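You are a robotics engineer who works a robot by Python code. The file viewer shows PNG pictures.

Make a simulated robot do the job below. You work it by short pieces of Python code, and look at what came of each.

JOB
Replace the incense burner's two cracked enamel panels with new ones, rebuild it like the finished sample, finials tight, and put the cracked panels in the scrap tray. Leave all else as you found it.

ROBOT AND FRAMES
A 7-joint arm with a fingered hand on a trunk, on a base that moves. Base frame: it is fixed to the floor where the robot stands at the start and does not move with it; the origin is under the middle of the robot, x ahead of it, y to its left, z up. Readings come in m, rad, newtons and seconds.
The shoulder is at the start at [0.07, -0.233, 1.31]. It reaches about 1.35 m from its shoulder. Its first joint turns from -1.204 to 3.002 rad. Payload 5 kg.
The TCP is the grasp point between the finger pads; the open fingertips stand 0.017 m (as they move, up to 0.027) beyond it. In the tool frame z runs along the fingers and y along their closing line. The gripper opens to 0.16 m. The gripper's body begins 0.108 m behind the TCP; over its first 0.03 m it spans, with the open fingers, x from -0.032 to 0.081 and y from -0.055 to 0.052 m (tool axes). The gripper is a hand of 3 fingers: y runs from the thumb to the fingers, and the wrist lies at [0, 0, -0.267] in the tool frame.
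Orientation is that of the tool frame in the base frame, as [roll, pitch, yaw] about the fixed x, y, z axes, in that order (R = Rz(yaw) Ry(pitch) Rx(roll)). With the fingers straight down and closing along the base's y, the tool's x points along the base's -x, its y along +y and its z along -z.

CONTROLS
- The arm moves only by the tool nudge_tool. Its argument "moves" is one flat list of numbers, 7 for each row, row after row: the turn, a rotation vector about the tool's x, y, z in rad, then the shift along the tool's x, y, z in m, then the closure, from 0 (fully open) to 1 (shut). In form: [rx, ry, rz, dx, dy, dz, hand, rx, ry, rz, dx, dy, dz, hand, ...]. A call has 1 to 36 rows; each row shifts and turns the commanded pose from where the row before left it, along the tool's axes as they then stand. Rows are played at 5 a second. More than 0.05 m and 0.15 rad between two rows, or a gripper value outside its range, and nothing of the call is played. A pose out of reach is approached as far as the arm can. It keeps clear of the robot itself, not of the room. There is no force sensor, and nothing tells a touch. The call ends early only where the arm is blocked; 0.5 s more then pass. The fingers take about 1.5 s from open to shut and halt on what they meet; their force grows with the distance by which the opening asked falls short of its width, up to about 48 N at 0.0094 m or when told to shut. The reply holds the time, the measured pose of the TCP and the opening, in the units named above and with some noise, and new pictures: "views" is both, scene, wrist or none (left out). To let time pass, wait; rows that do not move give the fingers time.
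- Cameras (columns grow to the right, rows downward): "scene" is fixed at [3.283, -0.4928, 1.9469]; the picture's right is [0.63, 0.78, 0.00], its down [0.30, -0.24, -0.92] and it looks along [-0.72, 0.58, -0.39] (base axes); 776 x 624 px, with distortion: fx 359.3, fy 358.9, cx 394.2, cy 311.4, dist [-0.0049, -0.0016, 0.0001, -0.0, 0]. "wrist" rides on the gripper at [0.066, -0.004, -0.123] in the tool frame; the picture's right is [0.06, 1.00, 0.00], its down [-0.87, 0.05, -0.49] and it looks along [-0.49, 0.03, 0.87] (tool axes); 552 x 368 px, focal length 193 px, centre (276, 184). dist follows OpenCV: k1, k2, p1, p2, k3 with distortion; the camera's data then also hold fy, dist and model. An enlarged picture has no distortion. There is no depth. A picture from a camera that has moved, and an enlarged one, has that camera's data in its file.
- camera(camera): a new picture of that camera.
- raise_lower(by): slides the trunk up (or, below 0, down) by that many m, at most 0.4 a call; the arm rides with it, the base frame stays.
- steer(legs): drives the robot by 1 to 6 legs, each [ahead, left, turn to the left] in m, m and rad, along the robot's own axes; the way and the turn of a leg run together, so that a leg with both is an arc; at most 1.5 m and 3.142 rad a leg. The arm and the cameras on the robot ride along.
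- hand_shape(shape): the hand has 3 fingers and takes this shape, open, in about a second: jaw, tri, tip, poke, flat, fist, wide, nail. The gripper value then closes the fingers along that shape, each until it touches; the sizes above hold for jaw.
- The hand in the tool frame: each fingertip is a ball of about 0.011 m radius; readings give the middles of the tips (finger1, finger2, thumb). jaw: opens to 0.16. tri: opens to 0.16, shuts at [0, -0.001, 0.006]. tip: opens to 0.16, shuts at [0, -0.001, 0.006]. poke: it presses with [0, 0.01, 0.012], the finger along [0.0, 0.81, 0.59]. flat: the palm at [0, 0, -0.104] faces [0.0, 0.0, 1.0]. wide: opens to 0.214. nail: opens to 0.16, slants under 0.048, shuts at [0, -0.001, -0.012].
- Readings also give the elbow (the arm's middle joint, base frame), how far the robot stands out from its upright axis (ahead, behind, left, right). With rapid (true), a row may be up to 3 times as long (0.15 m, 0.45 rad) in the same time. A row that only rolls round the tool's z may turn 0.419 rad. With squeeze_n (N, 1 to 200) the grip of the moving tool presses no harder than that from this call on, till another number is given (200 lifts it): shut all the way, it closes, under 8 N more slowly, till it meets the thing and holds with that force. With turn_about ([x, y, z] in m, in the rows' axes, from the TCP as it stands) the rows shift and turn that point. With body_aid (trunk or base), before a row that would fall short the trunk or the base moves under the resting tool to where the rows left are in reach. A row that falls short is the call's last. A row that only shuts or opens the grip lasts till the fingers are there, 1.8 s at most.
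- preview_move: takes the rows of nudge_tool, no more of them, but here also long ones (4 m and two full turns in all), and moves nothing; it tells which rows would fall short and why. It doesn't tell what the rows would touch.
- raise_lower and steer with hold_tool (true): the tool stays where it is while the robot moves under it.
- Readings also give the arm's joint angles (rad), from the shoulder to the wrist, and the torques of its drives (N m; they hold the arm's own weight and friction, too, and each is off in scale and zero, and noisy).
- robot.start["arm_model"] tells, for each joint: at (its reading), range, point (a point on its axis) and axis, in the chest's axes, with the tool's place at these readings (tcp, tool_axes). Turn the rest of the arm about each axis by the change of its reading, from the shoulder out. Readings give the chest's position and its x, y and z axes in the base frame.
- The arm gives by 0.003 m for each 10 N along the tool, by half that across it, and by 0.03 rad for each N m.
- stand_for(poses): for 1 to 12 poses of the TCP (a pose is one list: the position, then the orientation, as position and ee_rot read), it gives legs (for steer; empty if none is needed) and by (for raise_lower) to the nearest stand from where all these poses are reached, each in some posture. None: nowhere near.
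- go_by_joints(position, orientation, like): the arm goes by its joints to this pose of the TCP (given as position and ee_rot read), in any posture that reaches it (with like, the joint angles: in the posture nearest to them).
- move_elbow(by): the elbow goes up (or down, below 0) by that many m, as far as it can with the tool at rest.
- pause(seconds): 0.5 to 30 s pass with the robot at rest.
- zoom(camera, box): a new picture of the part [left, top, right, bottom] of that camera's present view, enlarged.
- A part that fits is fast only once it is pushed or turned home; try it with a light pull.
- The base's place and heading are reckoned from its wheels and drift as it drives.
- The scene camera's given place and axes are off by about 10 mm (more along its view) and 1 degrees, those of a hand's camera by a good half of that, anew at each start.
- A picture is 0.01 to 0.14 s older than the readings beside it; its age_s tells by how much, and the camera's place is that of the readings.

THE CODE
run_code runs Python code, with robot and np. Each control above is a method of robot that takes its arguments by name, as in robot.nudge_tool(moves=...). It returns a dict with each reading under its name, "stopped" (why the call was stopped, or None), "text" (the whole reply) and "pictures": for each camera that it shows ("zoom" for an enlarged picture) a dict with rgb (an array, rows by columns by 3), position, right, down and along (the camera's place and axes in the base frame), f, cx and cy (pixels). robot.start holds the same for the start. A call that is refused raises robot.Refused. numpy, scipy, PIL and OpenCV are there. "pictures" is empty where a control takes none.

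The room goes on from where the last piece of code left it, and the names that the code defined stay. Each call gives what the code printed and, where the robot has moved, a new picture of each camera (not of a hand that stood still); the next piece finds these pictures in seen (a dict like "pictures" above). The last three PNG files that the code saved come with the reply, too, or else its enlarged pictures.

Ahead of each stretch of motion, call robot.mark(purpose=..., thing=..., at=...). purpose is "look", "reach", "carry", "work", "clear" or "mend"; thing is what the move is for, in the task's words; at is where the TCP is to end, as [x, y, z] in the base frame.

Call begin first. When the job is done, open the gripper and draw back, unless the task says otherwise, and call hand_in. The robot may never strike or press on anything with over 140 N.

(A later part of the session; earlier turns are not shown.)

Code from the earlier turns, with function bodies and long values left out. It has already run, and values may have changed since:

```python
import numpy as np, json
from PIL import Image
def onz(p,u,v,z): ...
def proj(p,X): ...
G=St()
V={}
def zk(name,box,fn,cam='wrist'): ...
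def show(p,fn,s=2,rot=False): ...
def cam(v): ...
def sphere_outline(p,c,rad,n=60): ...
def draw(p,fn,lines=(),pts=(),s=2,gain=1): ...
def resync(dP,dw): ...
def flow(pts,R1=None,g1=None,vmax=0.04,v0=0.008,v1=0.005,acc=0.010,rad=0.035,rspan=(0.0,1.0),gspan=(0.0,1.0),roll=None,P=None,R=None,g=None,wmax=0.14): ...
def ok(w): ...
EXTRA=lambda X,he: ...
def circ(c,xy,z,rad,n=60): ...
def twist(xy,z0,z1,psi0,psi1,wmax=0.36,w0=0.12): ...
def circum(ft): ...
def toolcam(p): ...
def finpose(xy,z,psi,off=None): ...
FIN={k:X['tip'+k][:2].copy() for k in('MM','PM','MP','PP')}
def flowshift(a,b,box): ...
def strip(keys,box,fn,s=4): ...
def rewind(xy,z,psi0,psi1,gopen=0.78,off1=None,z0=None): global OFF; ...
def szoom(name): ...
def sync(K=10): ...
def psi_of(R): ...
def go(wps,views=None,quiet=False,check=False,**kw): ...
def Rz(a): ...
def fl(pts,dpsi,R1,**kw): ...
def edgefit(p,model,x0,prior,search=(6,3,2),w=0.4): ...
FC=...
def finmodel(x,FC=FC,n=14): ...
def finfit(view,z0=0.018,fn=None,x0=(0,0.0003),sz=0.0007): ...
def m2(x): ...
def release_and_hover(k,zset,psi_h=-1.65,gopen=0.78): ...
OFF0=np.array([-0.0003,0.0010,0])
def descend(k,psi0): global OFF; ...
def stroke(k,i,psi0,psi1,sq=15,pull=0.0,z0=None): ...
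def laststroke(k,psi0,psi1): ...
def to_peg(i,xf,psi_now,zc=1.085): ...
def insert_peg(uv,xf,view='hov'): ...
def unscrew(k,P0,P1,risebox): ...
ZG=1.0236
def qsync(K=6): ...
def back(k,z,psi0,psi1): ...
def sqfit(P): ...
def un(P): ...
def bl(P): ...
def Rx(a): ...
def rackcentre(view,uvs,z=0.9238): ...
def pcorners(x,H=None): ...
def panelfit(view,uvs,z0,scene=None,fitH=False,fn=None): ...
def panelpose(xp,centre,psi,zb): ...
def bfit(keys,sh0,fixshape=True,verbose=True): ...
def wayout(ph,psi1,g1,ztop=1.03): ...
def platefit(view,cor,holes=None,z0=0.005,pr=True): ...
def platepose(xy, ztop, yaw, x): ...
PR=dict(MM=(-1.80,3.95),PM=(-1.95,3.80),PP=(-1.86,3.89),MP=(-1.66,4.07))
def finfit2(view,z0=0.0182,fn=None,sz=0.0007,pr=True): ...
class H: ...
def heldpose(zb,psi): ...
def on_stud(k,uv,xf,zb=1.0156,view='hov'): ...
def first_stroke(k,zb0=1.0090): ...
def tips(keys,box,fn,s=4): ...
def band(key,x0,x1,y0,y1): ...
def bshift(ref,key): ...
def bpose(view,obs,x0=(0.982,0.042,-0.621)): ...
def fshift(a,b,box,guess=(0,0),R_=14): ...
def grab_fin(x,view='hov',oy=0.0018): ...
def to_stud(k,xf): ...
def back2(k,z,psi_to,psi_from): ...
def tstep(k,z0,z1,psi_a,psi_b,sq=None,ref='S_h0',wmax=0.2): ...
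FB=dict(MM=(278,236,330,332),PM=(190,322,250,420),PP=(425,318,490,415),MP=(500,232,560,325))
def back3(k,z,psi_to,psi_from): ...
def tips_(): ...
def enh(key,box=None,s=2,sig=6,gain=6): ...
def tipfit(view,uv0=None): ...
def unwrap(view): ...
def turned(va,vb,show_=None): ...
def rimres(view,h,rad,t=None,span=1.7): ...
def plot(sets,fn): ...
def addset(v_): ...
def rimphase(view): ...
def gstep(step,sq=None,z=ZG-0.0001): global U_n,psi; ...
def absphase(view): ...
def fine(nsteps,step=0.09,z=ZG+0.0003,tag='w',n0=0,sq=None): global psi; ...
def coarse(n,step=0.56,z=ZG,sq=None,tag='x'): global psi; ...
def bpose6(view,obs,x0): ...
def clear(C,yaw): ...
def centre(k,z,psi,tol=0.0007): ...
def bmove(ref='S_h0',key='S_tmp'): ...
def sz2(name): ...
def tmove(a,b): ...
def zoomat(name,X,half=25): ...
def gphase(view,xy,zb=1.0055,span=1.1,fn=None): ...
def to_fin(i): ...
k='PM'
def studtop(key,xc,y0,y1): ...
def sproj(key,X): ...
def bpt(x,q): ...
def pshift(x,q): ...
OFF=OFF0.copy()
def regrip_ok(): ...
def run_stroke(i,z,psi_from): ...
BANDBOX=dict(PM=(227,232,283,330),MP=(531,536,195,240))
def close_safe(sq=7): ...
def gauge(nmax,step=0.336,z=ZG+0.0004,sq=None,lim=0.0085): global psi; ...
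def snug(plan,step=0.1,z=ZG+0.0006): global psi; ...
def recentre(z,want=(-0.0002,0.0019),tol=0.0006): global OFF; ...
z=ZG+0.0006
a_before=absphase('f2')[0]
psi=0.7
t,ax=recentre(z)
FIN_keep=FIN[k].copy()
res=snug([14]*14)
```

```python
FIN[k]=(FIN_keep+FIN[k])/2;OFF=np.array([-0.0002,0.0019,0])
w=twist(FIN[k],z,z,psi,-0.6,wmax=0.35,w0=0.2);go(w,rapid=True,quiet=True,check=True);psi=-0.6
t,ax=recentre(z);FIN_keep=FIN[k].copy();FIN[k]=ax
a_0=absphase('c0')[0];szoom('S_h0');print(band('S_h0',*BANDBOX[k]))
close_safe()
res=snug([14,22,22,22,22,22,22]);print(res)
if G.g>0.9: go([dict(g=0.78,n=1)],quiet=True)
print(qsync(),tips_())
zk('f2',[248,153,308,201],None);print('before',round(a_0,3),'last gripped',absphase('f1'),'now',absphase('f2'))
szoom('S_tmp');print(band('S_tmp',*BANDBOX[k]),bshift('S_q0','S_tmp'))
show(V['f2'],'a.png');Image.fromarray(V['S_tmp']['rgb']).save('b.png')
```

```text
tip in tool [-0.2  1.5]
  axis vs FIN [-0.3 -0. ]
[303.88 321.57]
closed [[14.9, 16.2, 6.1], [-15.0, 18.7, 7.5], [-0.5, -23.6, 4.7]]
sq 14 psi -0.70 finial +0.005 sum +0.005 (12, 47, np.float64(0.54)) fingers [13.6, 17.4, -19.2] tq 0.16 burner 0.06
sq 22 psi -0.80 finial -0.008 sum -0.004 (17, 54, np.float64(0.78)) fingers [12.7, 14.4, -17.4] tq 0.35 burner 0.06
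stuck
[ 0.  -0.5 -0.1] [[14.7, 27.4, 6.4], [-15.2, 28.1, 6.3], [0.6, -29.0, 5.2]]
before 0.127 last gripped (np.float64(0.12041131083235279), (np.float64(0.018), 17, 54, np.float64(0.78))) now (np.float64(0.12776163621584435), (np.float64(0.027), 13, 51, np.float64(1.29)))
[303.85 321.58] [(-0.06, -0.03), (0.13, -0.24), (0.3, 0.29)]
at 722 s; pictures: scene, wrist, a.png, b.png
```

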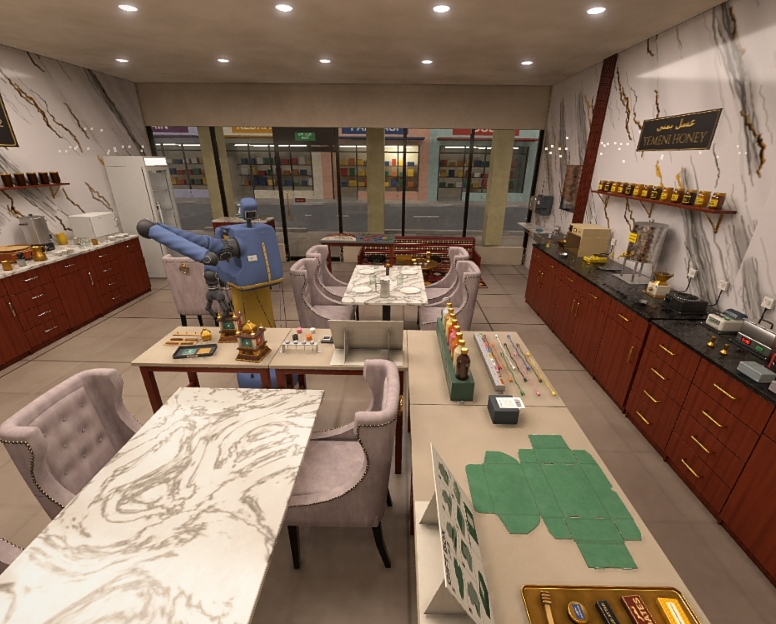

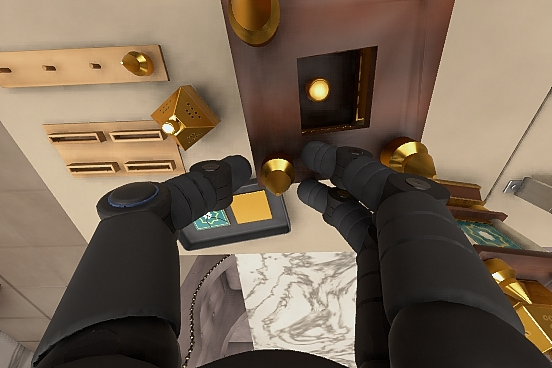

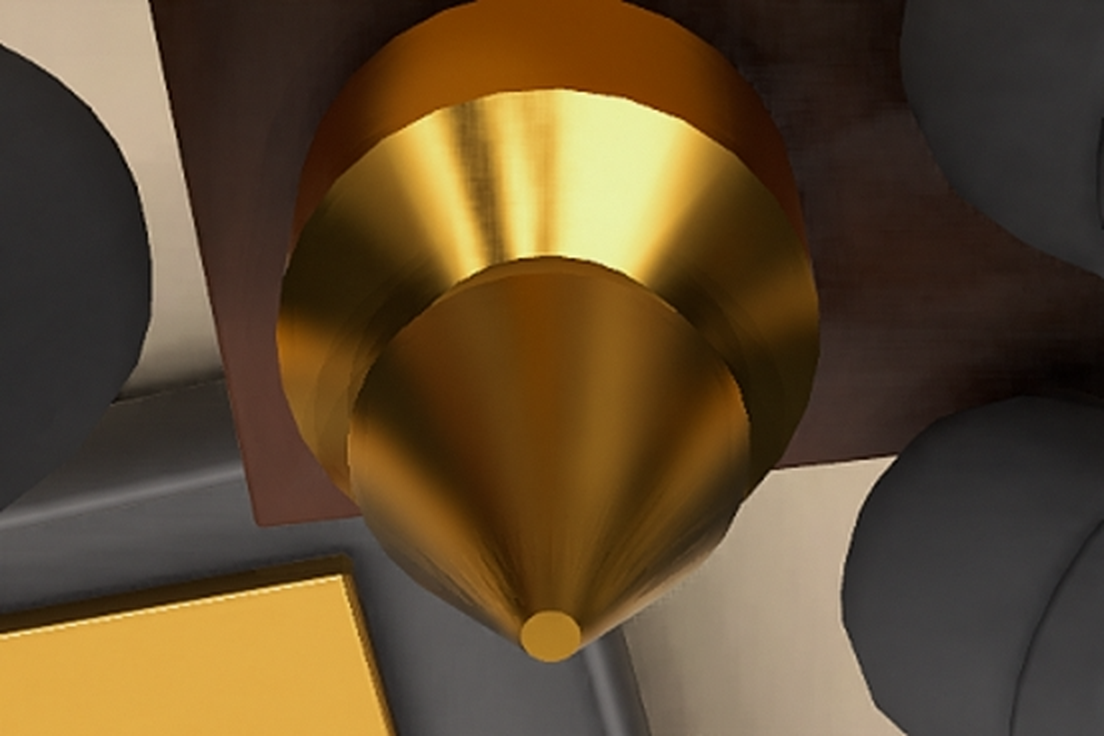

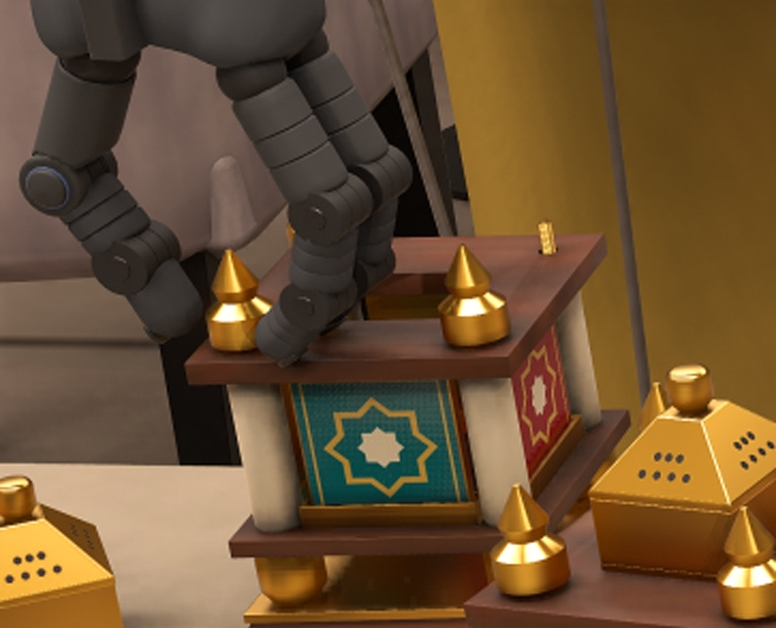

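```python
G.psi=psi;OFF=OFF0.copy()
robot.mark(purpose='clear',thing='finial',at=[*FIN[k],1.1])
x=to_fin(4)
szoom('S_r0');Image.fromarray(V['S_r0']['rgb']).save('b.png')
def bands(key,dy=0,xs=None):
    out={}
    for k_,(xc,y0) in xs.items(): out[k_]=band(key,xc-4,xc+4,y0+dy,y0+dy+45)-dy
    return out
b0=bands('S_h',77,dict(MM=(300,195),PM=(216,283),PP=(447,280),MP=(525,191)))
b1=bands('S_r0',0,dict(MM=(311,198),PM=(230,287),PP=(464,283)))
print({k_:(b1[k_]-b0[k_]).round(2) for k_ in b1})
print({k_:fshift('S_h','S_r0',FB[k_],g_) for k_,g_ in dict(MM=(11,-74),PM=(14,-73),PP=(17,-75)).items()})
```

```text
t 725.7 pos [ 0.8283 -0.0968  0.9243] err mm [-0.6 -0.2  0.5] rot err [0.002 0.004 0.001] w 0.0378 q [-0.182, 1.852, -0.105, 2.267, -1.176, 0.03, -0.103]
finial base in tool mm [-1.14  0.48 68.57] tilt [ 0.004 -0.005] resid px 0.15 next [np.float64(0.16), np.float64(0.16), np.float64(0.16), np.float64(0.16)]
{'MM': array([3.46, 3.25]), 'PM': array([3.63, 3.98]), 'PP': array([2.05, 1.71])}
{'MM': array([ 11.98, -73.07,   0.83]), 'PM': array([ 14.96, -73.24,   0.98]), 'PP': array([ 16.72, -75.09,   0.99])}
at 726 s; pictures: scene, wrist, a.png, b.png
```

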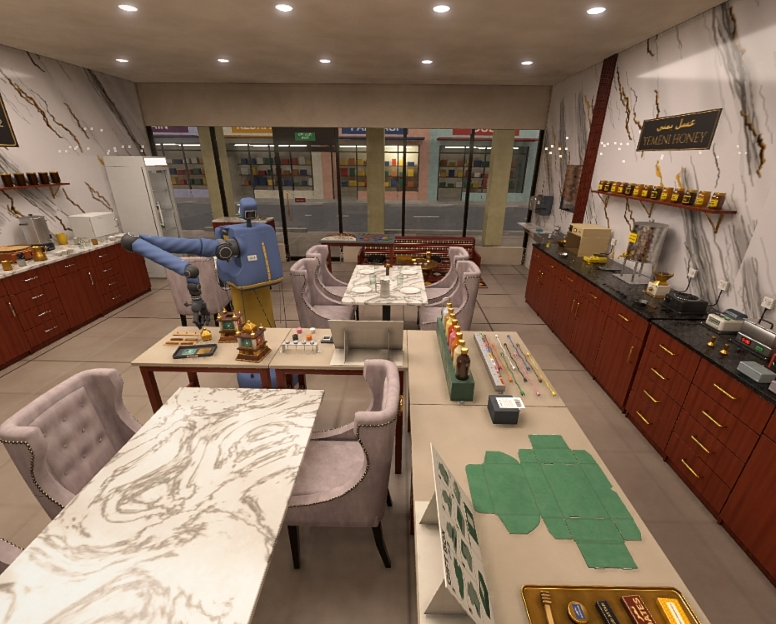

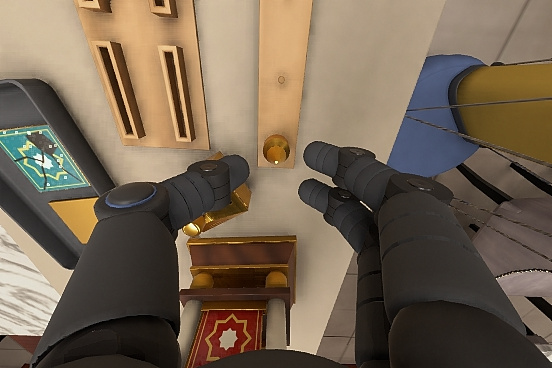

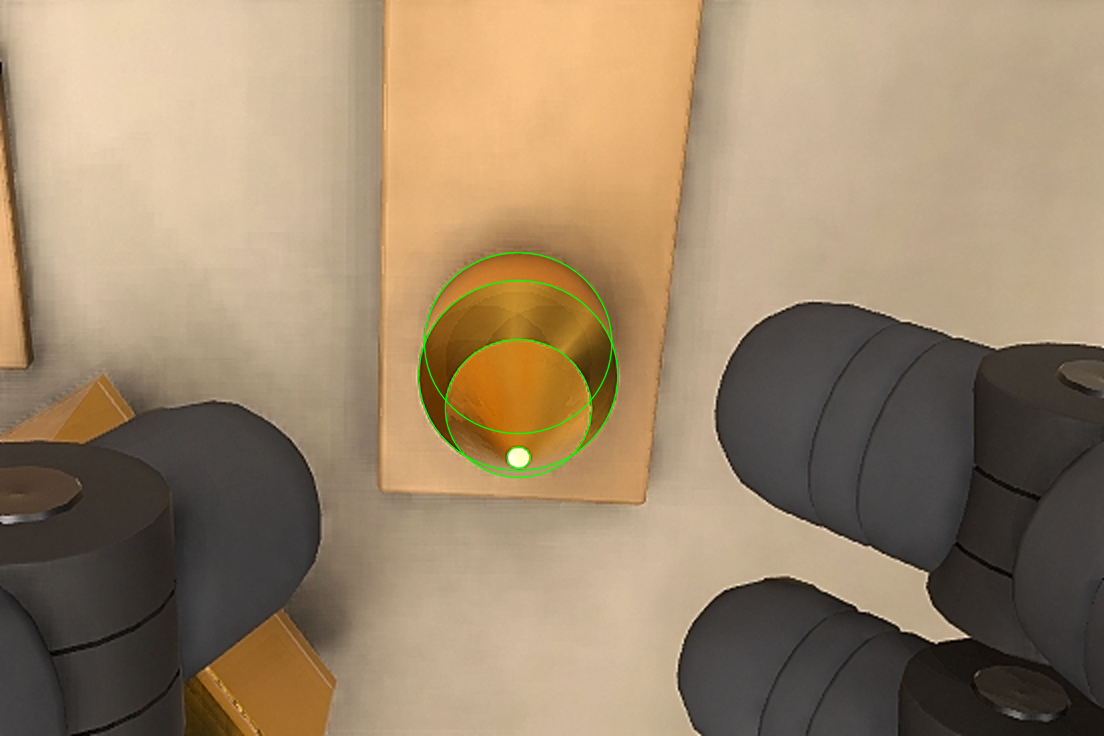

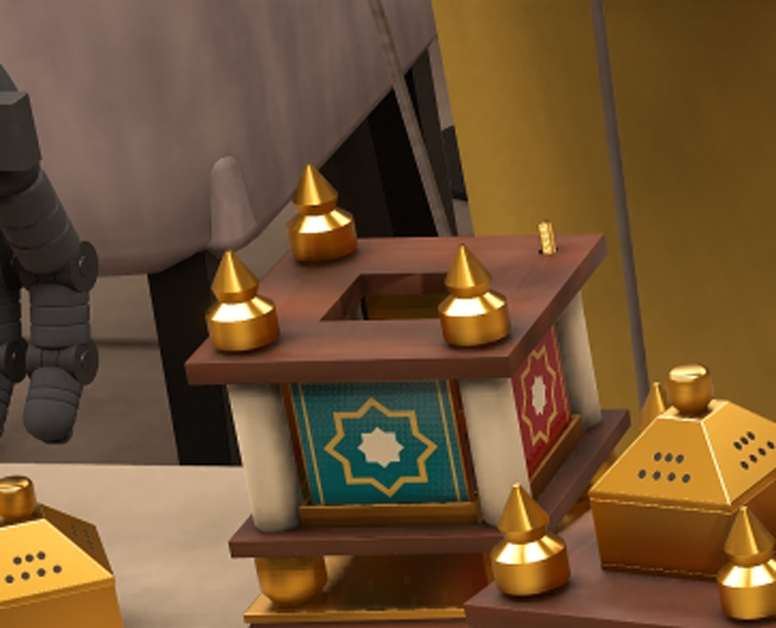

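```python
YT=0.42
Rt,Pt=cam('hov')['tool'];b=Pt+Rt@x[:3];qsync()
pf,Rf=finpose(b[:2],0.8558+0.0186,YT,np.array([-0.0002,0.0016,0]));print(b)
r=go(flow([pf],R1=Rf,g1=0.78,vmax=0.016,v0=0.004,v1=0.002,acc=0.003,gspan=(0,0.5),rspan=(0,0.45)),quiet=True,check=True)
r=go([dict(g=1.0,n=1),dict(n=2)],squeeze_n=7);print(tips_())
zk('tmp',[206,100,356,200],None);xf=finfit2('tmp',z0=0.0186,sz=0.001,fn='a.png');qsync()
assert abs(xf[2]-0.0186)<0.002 and abs(xf[3])<0.1
go([dict(n=1)],squeeze_n=9,quiet=True)
xf=to_stud('MP',xf)
```

```text
[ 0.8287 -0.0958  0.856 ]
t 729.4 pos [ 0.8301 -0.0969  0.8727] err mm [ 0.9  0.4 -1.7] rot err [-0.001  0.001  0.003] w 0.0162 q [-0.325, 1.785, -0.03, 2.239, -1.166, -0.065, 0.321]
[[15.3, 17.1, 6.1], [-15.1, 17.2, 5.3], [-0.5, -21.4, 5.4]]
finial base in tool mm [-0.24  2.03 18.29] tilt [ 0.002 -0.024] resid px 0.13 next [np.float64(0.16), np.float64(0.17), np.float64(0.18), np.float64(0.18)]
t 734.4 pos [0.9734 0.11   1.083 ] err mm [ 0.7 -0.4  0.4] rot err [-0.001 -0.001  0.001] w 0.0153 q [-0.538, 2.41, 0.431, 2.183, -0.93, 0.4, -2.859]
[0.8 2.3] 21.8
finial base in tool mm [ 0.04  2.27 18.67] tilt [ 0.031 -0.003] resid px 0.21 next [np.float64(0.25), np.float64(0.25), np.float64(0.25), np.float64(0.25)]
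predicted stud [522.9297 351.6355]
at 734 s; pictures: scene, wrist, a.png, z0.png, z1.png
```

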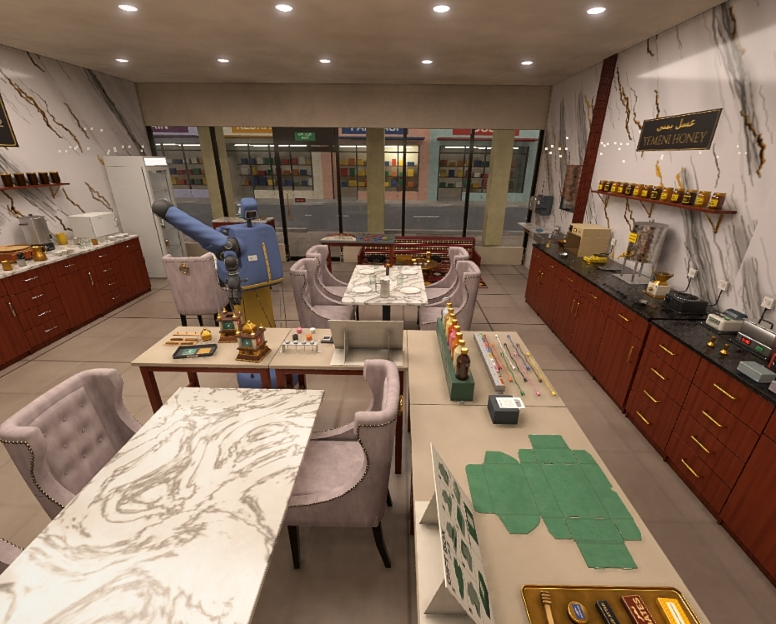

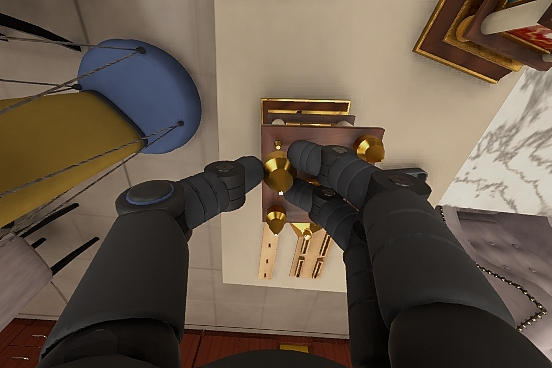

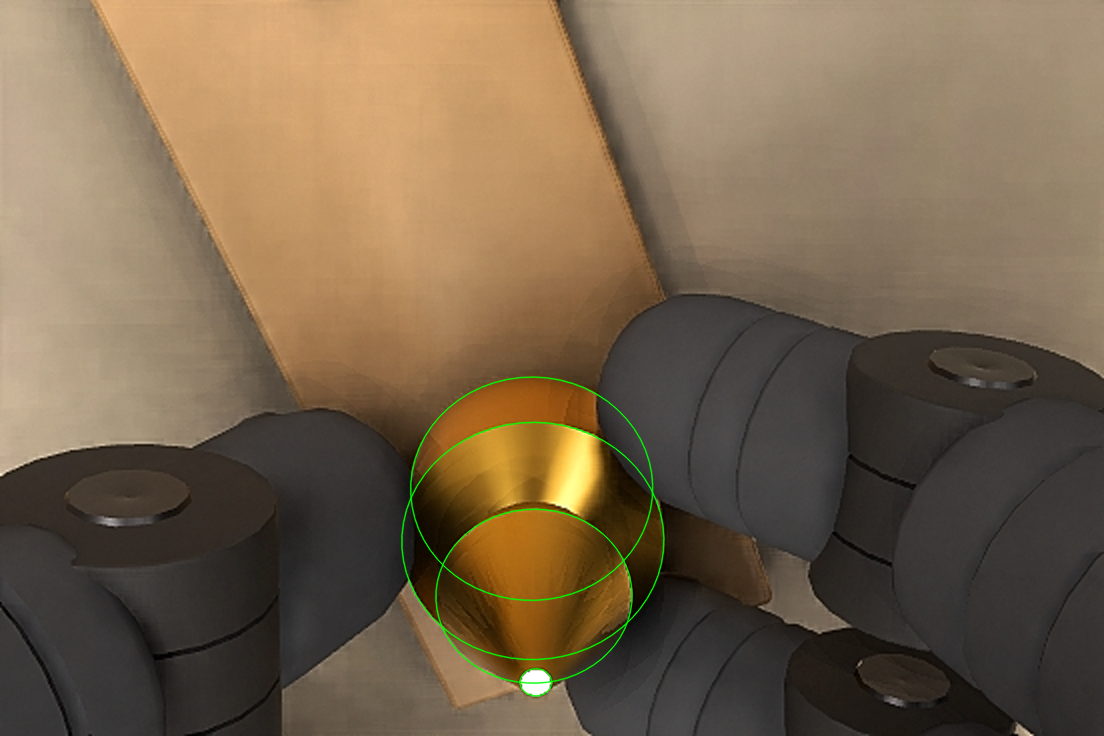

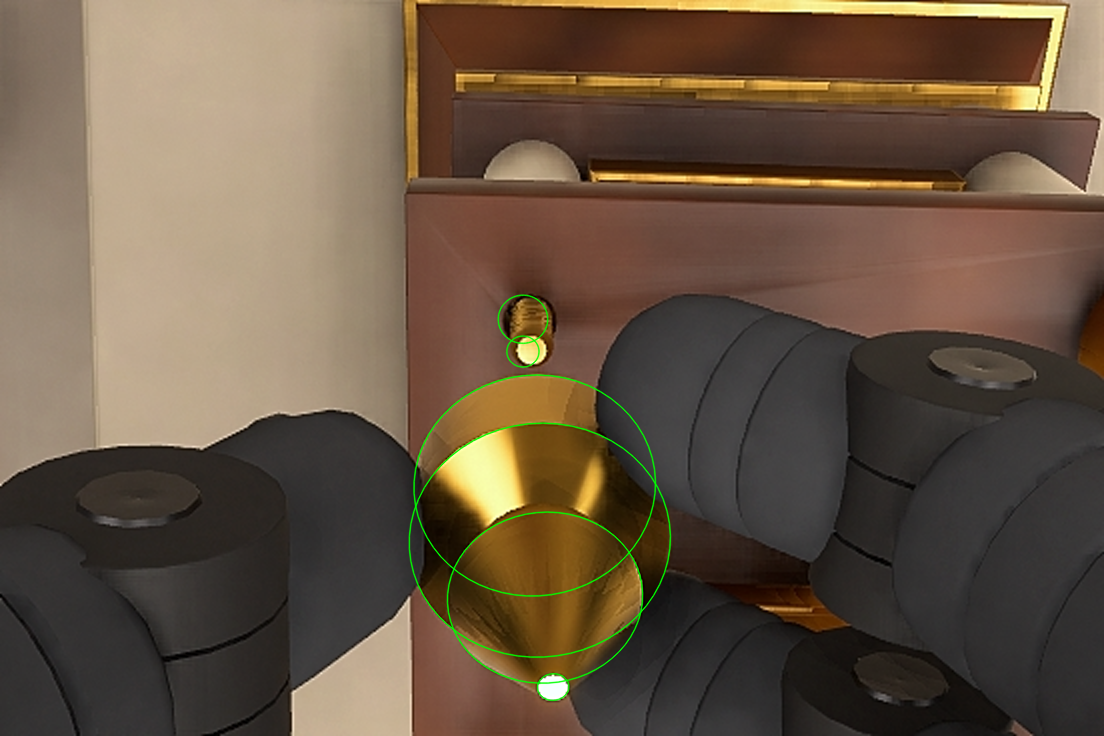

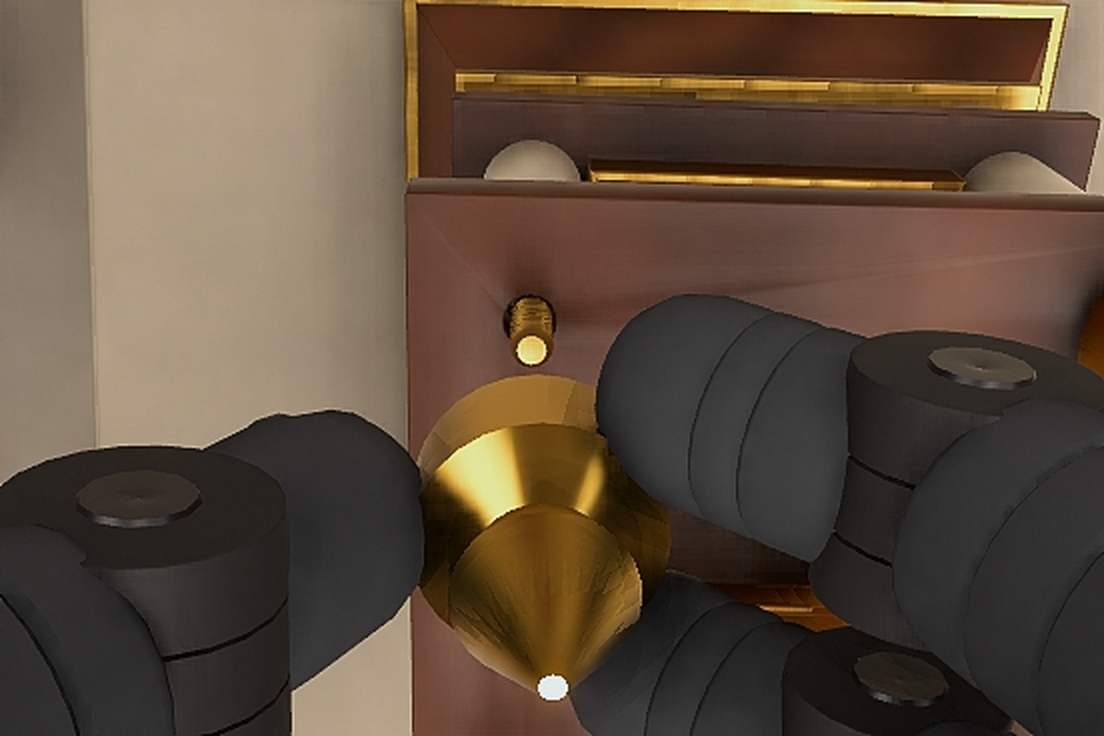

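```python
k='MP';PR['MP']=(-1.60,4.05)
s_=onz(cam('hov'),531/2,350.5/2,1.0196)[:2];FIN[k]=(FIN[k]+s_)/2;print(FIN[k])
x=on_stud('MP',(531,350.5),xf)
e=(np.array(G.last['position'])-G.P)*1000
assert e[2]<1.8 and abs(x[2]-xf[2])<0.0012,(e,x)
x=first_stroke('MP');psi=PR['MP'][0];PR['MP']=(-1.66,4.07)
szoom('S_r2');print(bshift('S_r0','S_r2'))
tips(['S_z1','S_r0','S_r2'],(495,135,585,265),'b.png',s=3)
```

```text
[0.9746 0.1087]
stud [0.9752 0.1085 1.0196] track err [0.8 0.8 0.6] axis vs FIN mm [-0.3 -1. ]
t 736.4 pos [0.9725 0.1102 1.036 ] err mm [0.5 0.8 1.8] rot err [ 0.003 -0.001  0.003] w 0.0163 q [-0.635, 2.367, 0.475, 2.208, -0.949, 0.271, -2.827]
finial base in tool mm [-0.    2.38 18.1 ] tilt [ 0.007 -0.017] resid px 0.19 next [np.float64(0.24), np.float64(0.24), np.float64(0.24), np.float64(0.25)]
[32.45, 19.06, 11.7, -5.02, -0.2, -0.5, 0.21]
Traceback (most recent call last):
  File "code199", line 6, in <module>
    assert e[2]<1.8 and abs(x[2]-xf[2])<0.0012,(e,x)
           ^^^^^^^^^^^^^^^^^^^^^^^^^^^^^^^^^^^
AssertionError: (array([0.4622, 0.8211, 1.8137]), array([-0.    ,  0.0024,  0.0181,  0.0069, -0.0171]))
at 736 s; pictures: scene, wrist, a.png
```

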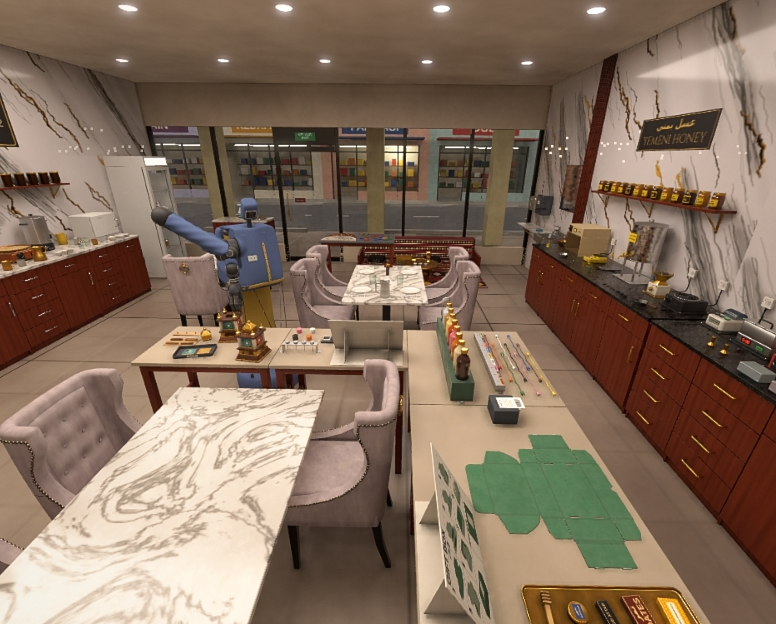

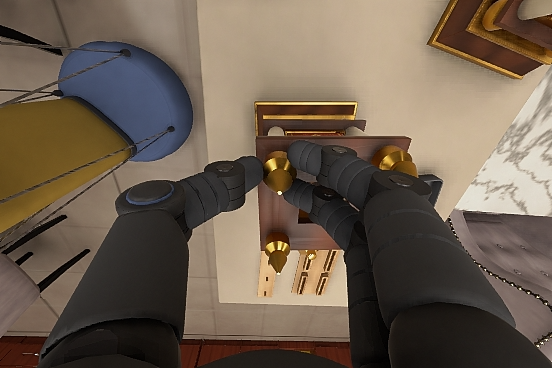

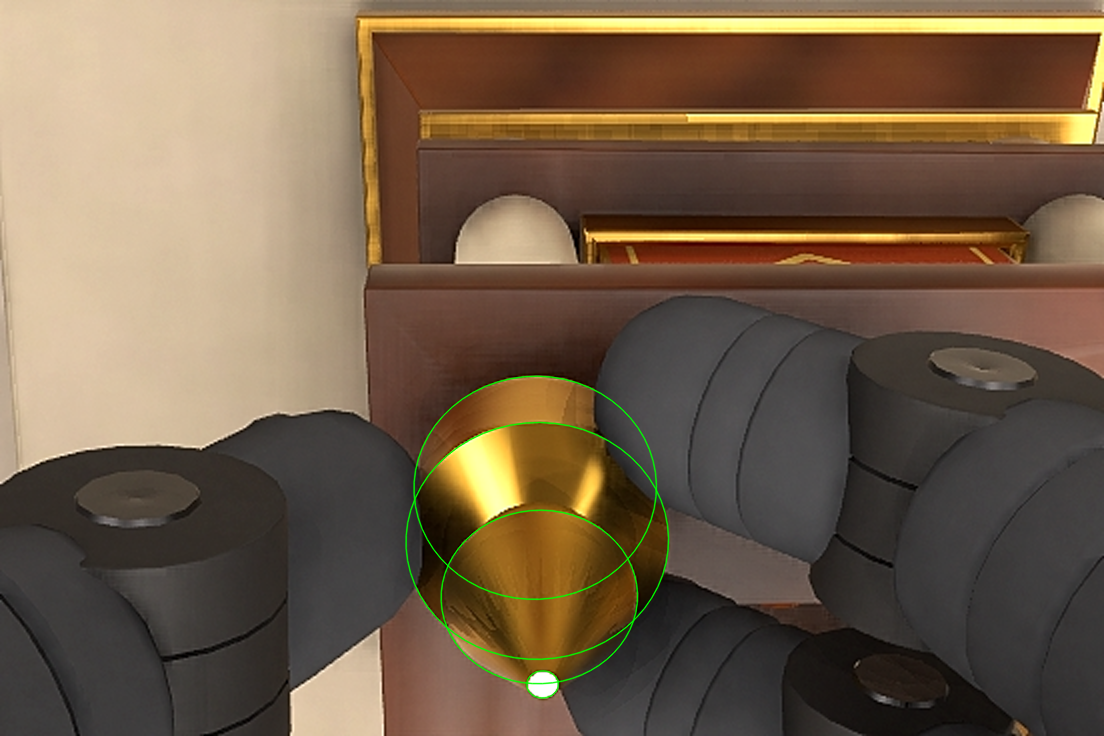

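```python
import inspect
zk('m0',[206,100,356,200],'a.png')
szoom('S_m0');show(V['S_m0'],'b.png')
print(G.last['position'],G.last['ee_rot'],G.last['joint torques'],tips_())
```

```text
[0.9725, 0.1102, 1.036] [3.111, -0.006, 0.911] [32.45, 19.06, 11.7, -5.02, -0.2, -0.5, 0.21] [[15.1, 16.1, 5.0], [-15.3, 17.1, 5.0], [-0.2, -19.4, 4.5]]
at 736 s; pictures: a.png, b.png
```

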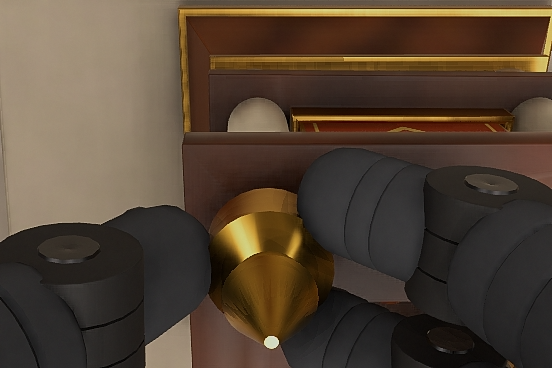

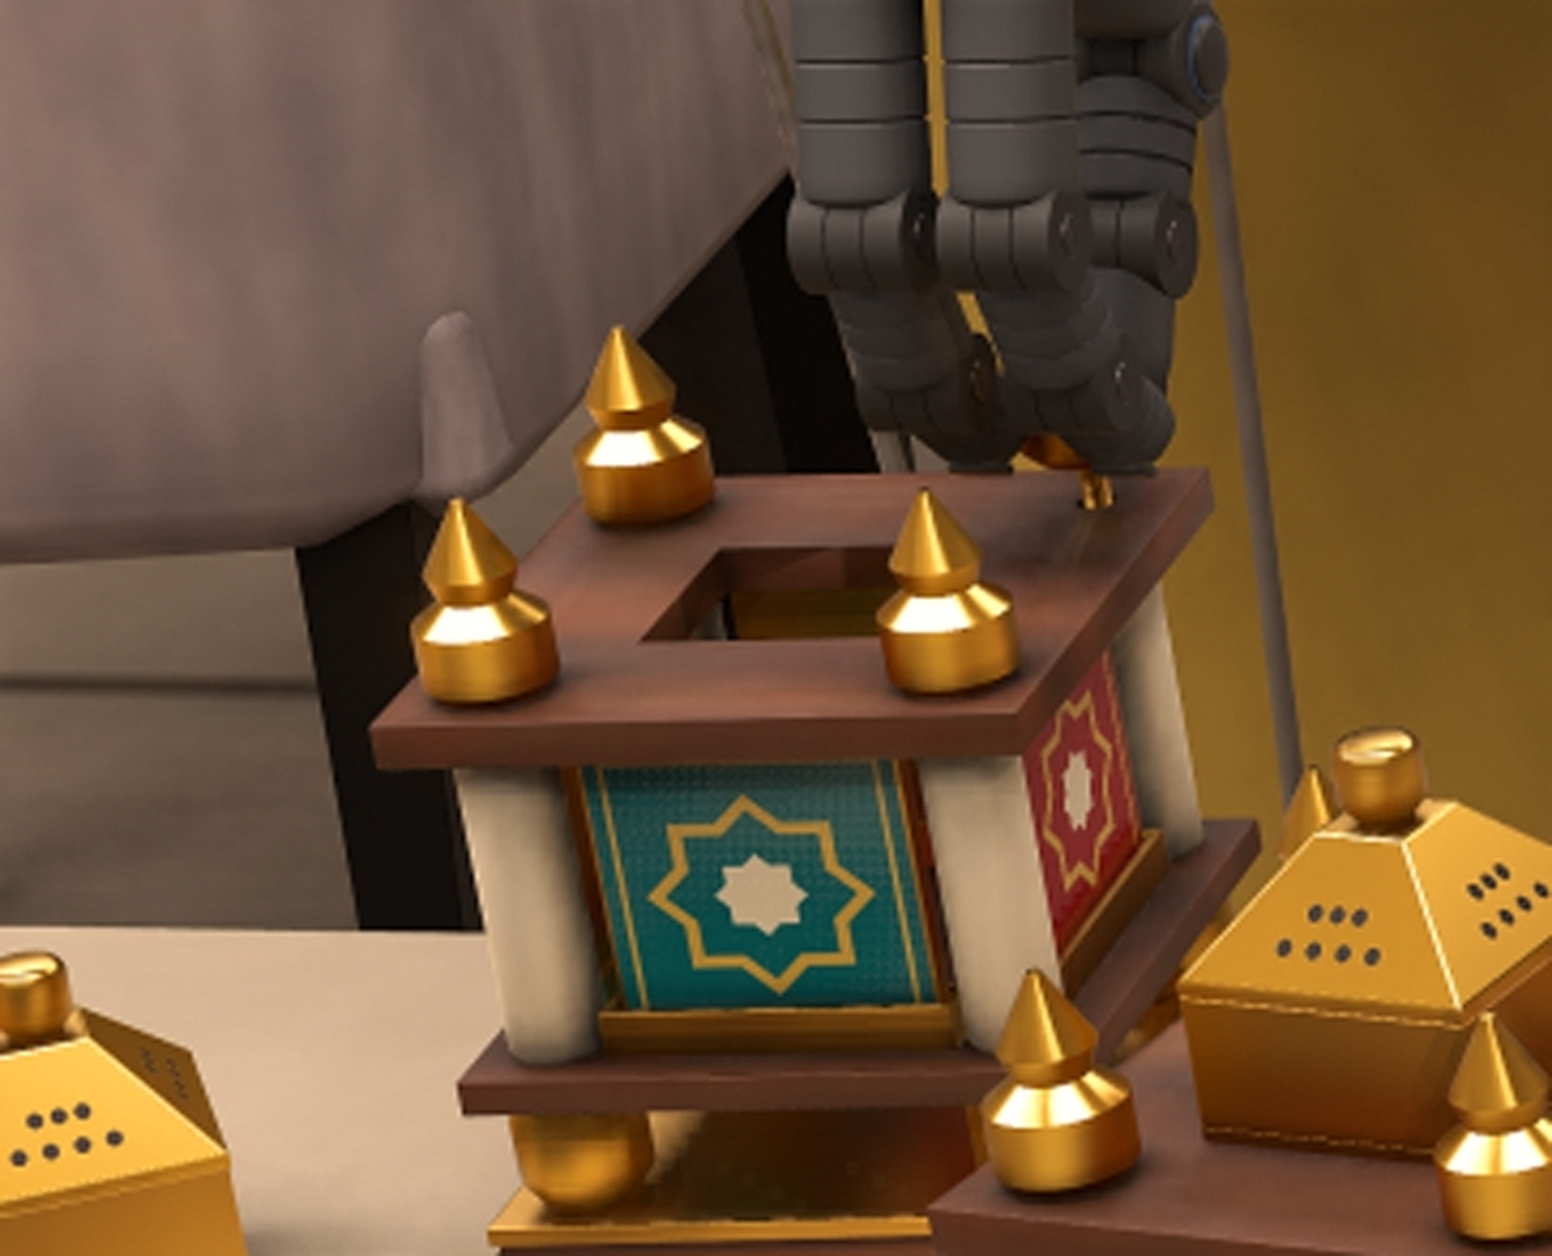

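```python
print(FC)
x=finfit2('m0',z0=0.018,sz=0.002,fn='a.png');t=tipfit('m0');print(t)
Rt,Pt=cam('m0')['tool'];print('base',Pt+Rt@x[:3],'tip',Pt+Rt@t[:3])
c=cam('S_m0')
for kk in FIN:
    print(kk,proj(c,np.array([[*FIN[kk],1.0055],[*FIN[kk],1.0196],[*FIN[kk],1.0481]])).round(1).tolist())
im=Image.fromarray(V['S_m0']['rgb']).crop((470,180,630,290)).resize((1280,880),Image.BICUBIC)
a=np.array(im).astype(float);a=(255*(a/255)**0.6).astype(np.uint8);Image.fromarray(a).save('b.png')
```

```text
[(np.float64(0.003402098611202113), np.float64(0.012910160263685605), [(-55, 5)]), (np.float64(0.016535630378201056), np.float64(0.012910160263685605), [(-65, 12), (80, 105)]), (np.float64(0.02777987852206359), np.float64(0.008978767731128245), [(-100, 100)]), (0.0426, 0.0013, [(-180, 170)])]
finial base in tool mm [-0.01  2.37 18.14] tilt [ 0.007 -0.016] resid px 0.19 next [np.float64(0.2), np.float64(0.2), np.float64(0.2), np.float64(0.2)]
[ 0.0006  0.0026 -0.0241]
base [0.9751 0.1083 1.0168] tip [0.9745 0.1091 1.059 ]
MM [[325.0, 254.5], [319.4, 224.0], [307.9, 161.9]]
PM [[246.2, 343.3], [240.1, 311.9], [227.8, 247.9]]
MP [[547.7, 250.7], [542.6, 220.3], [532.2, 158.4]]
PP [[478.0, 338.1], [472.6, 306.8], [461.5, 243.0]]
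at 736 s; pictures: a.png, b.png
```

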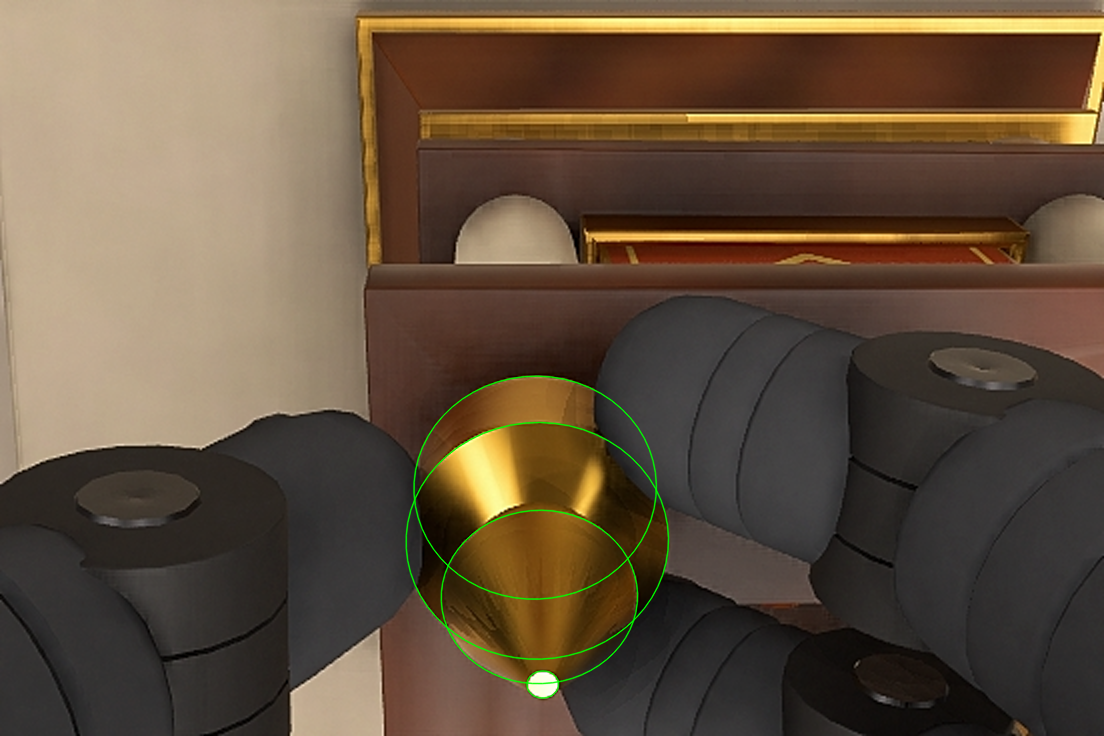

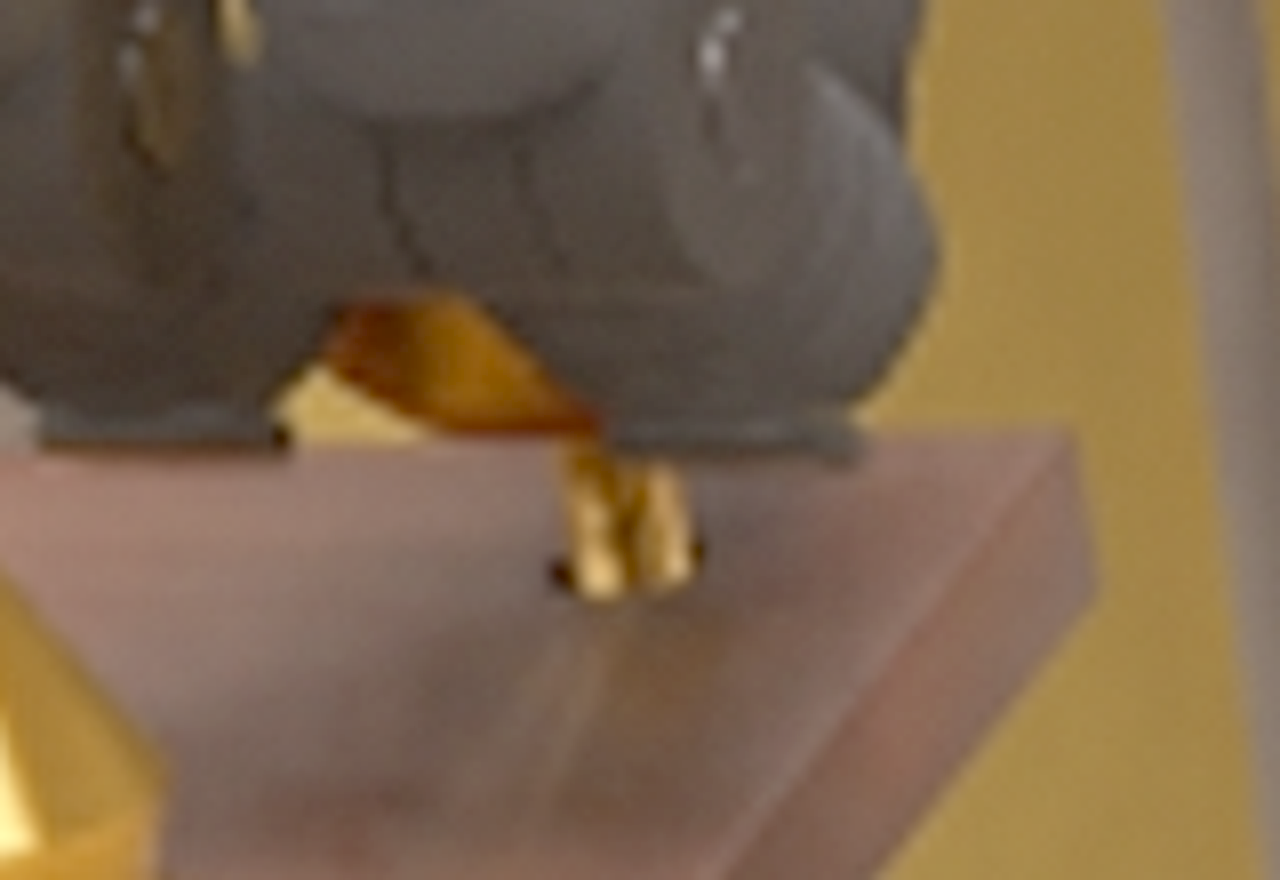

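```python
robot.mark(purpose='carry',thing='finial',at=[0.9725,0.1103,1.034])
H.xy=H.xy+np.array([0.0005,0.0009])
pp,R1=heldpose(1.0156,PR[k][1])
r=go([dict(p=pp,R=R1,n=1),dict(n=1)])
print('err',((np.array(r['position'])-G.P)*1000).round(1),r['joint torques'],tips_())
zk('tmp',[206,100,356,200],None);x=finfit2('tmp',z0=0.018,sz=0.002,fn='a.png');Rt,Pt=cam('tmp')['tool'];print('base',(Pt+Rt@x[:3]).round(4))
```

```text
t 737.0 pos [0.9726 0.1095 1.035 ] err mm [ 0.1 -0.8  0.8] rot err [ 0.003 -0.001  0.003] w 0.0164 q [-0.637, 2.368, 0.475, 2.208, -0.948, 0.269, -2.826]
err [ 0.1 -0.8  0.8] [34.03, 20.03, 12.49, -5.37, -0.23, -0.29, 0.09] [[15.1, 16.1, 5.0], [-14.9, 17.0, 5.3], [-0.2, -19.4, 4.5]]
finial base in tool mm [-0.06  2.46 18.29] tilt [ 0.006 -0.017] resid px 0.22 next [np.float64(0.25), np.float64(0.26), np.float64(0.26), np.float64(0.26)]
base [0.9749 0.1089 1.0165]
at 737 s; pictures: scene, wrist, a.png
```

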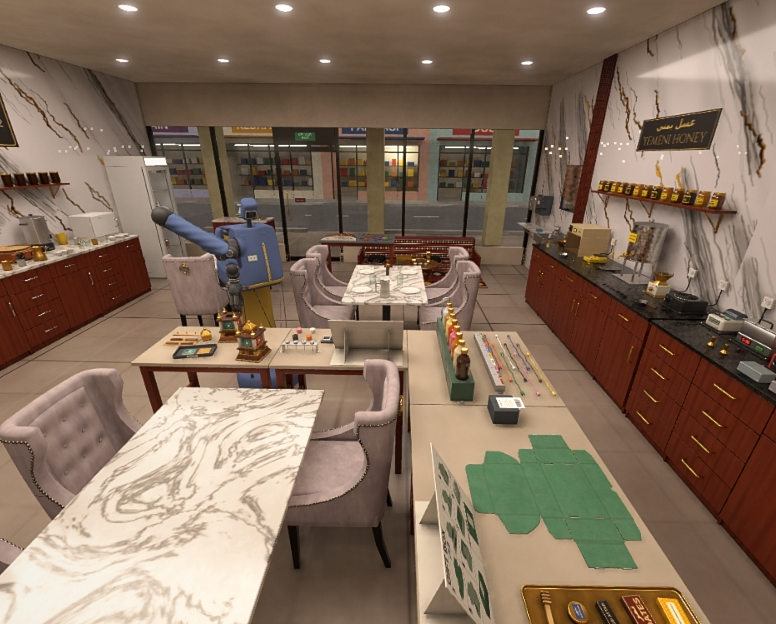

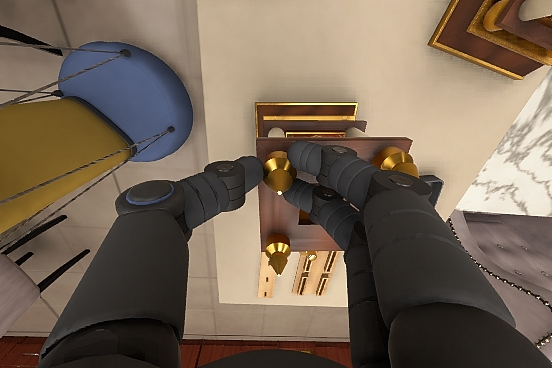

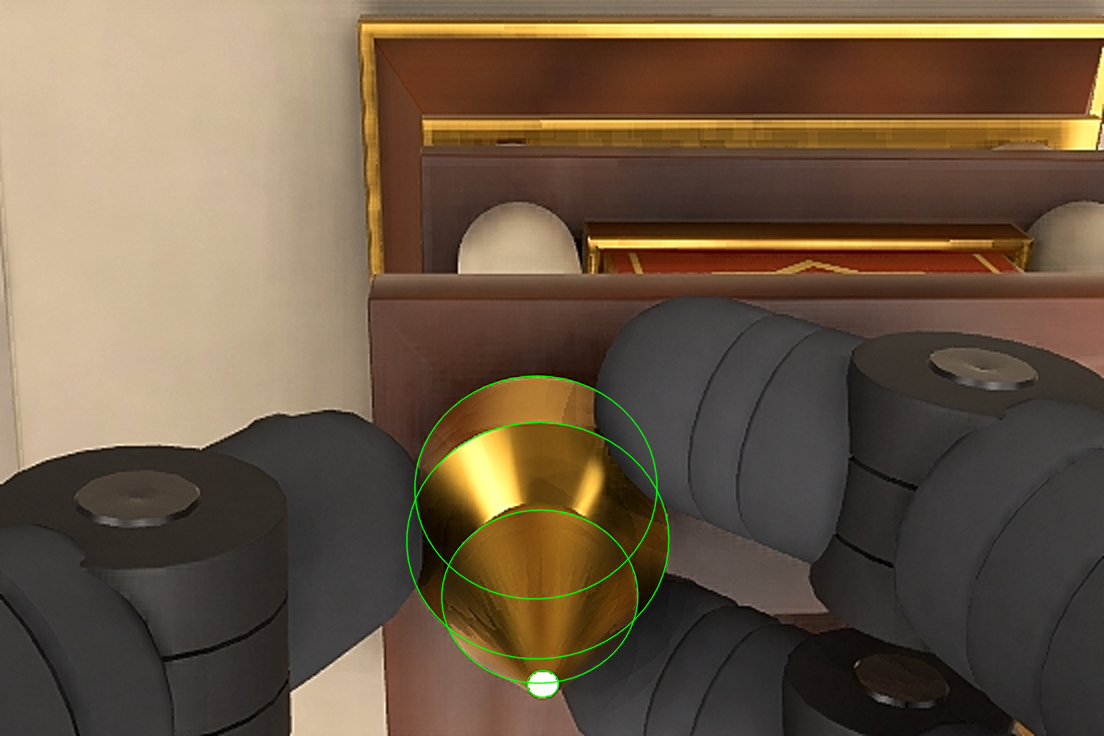

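```python
x=first_stroke('MP');psi=PR['MP'][0];PR['MP']=(-1.66,4.07)
szoom('S_tmp');show(V['S_tmp'],'b.png');print(bshift('S_r0','S_tmp'),tips_())
```

```text
t 741.9 pos [0.9722 0.1081 1.0268] err mm [ 0.4 -0.6  0.1] rot err [-0.002  0.004 -0.001] w 0.0155 q [-0.817, 2.201, 0.761, 2.197, -1.189, 0.211, 2.784]
[0.2 1.9] 21.3 [32.27, 19.42, 14.72, -3.17, 0.21, 0.16, 0.05]
finial base in tool mm [-0.09  2.68 18.27] tilt [ 0.026 -0.008] resid px 0.22 next [np.float64(0.26), np.float64(0.26), np.float64(0.26), np.float64(0.26)]
base [0.9752 0.1089 1.0089]
[(-0.02, 0.01), (-0.09, 0.06), (-0.03, -0.08)] [[14.5, 17.8, 5.3], [-14.9, 17.0, 5.3], [0.0, -19.4, 4.3]]
at 742 s; pictures: scene, wrist, a.png, b.png
```

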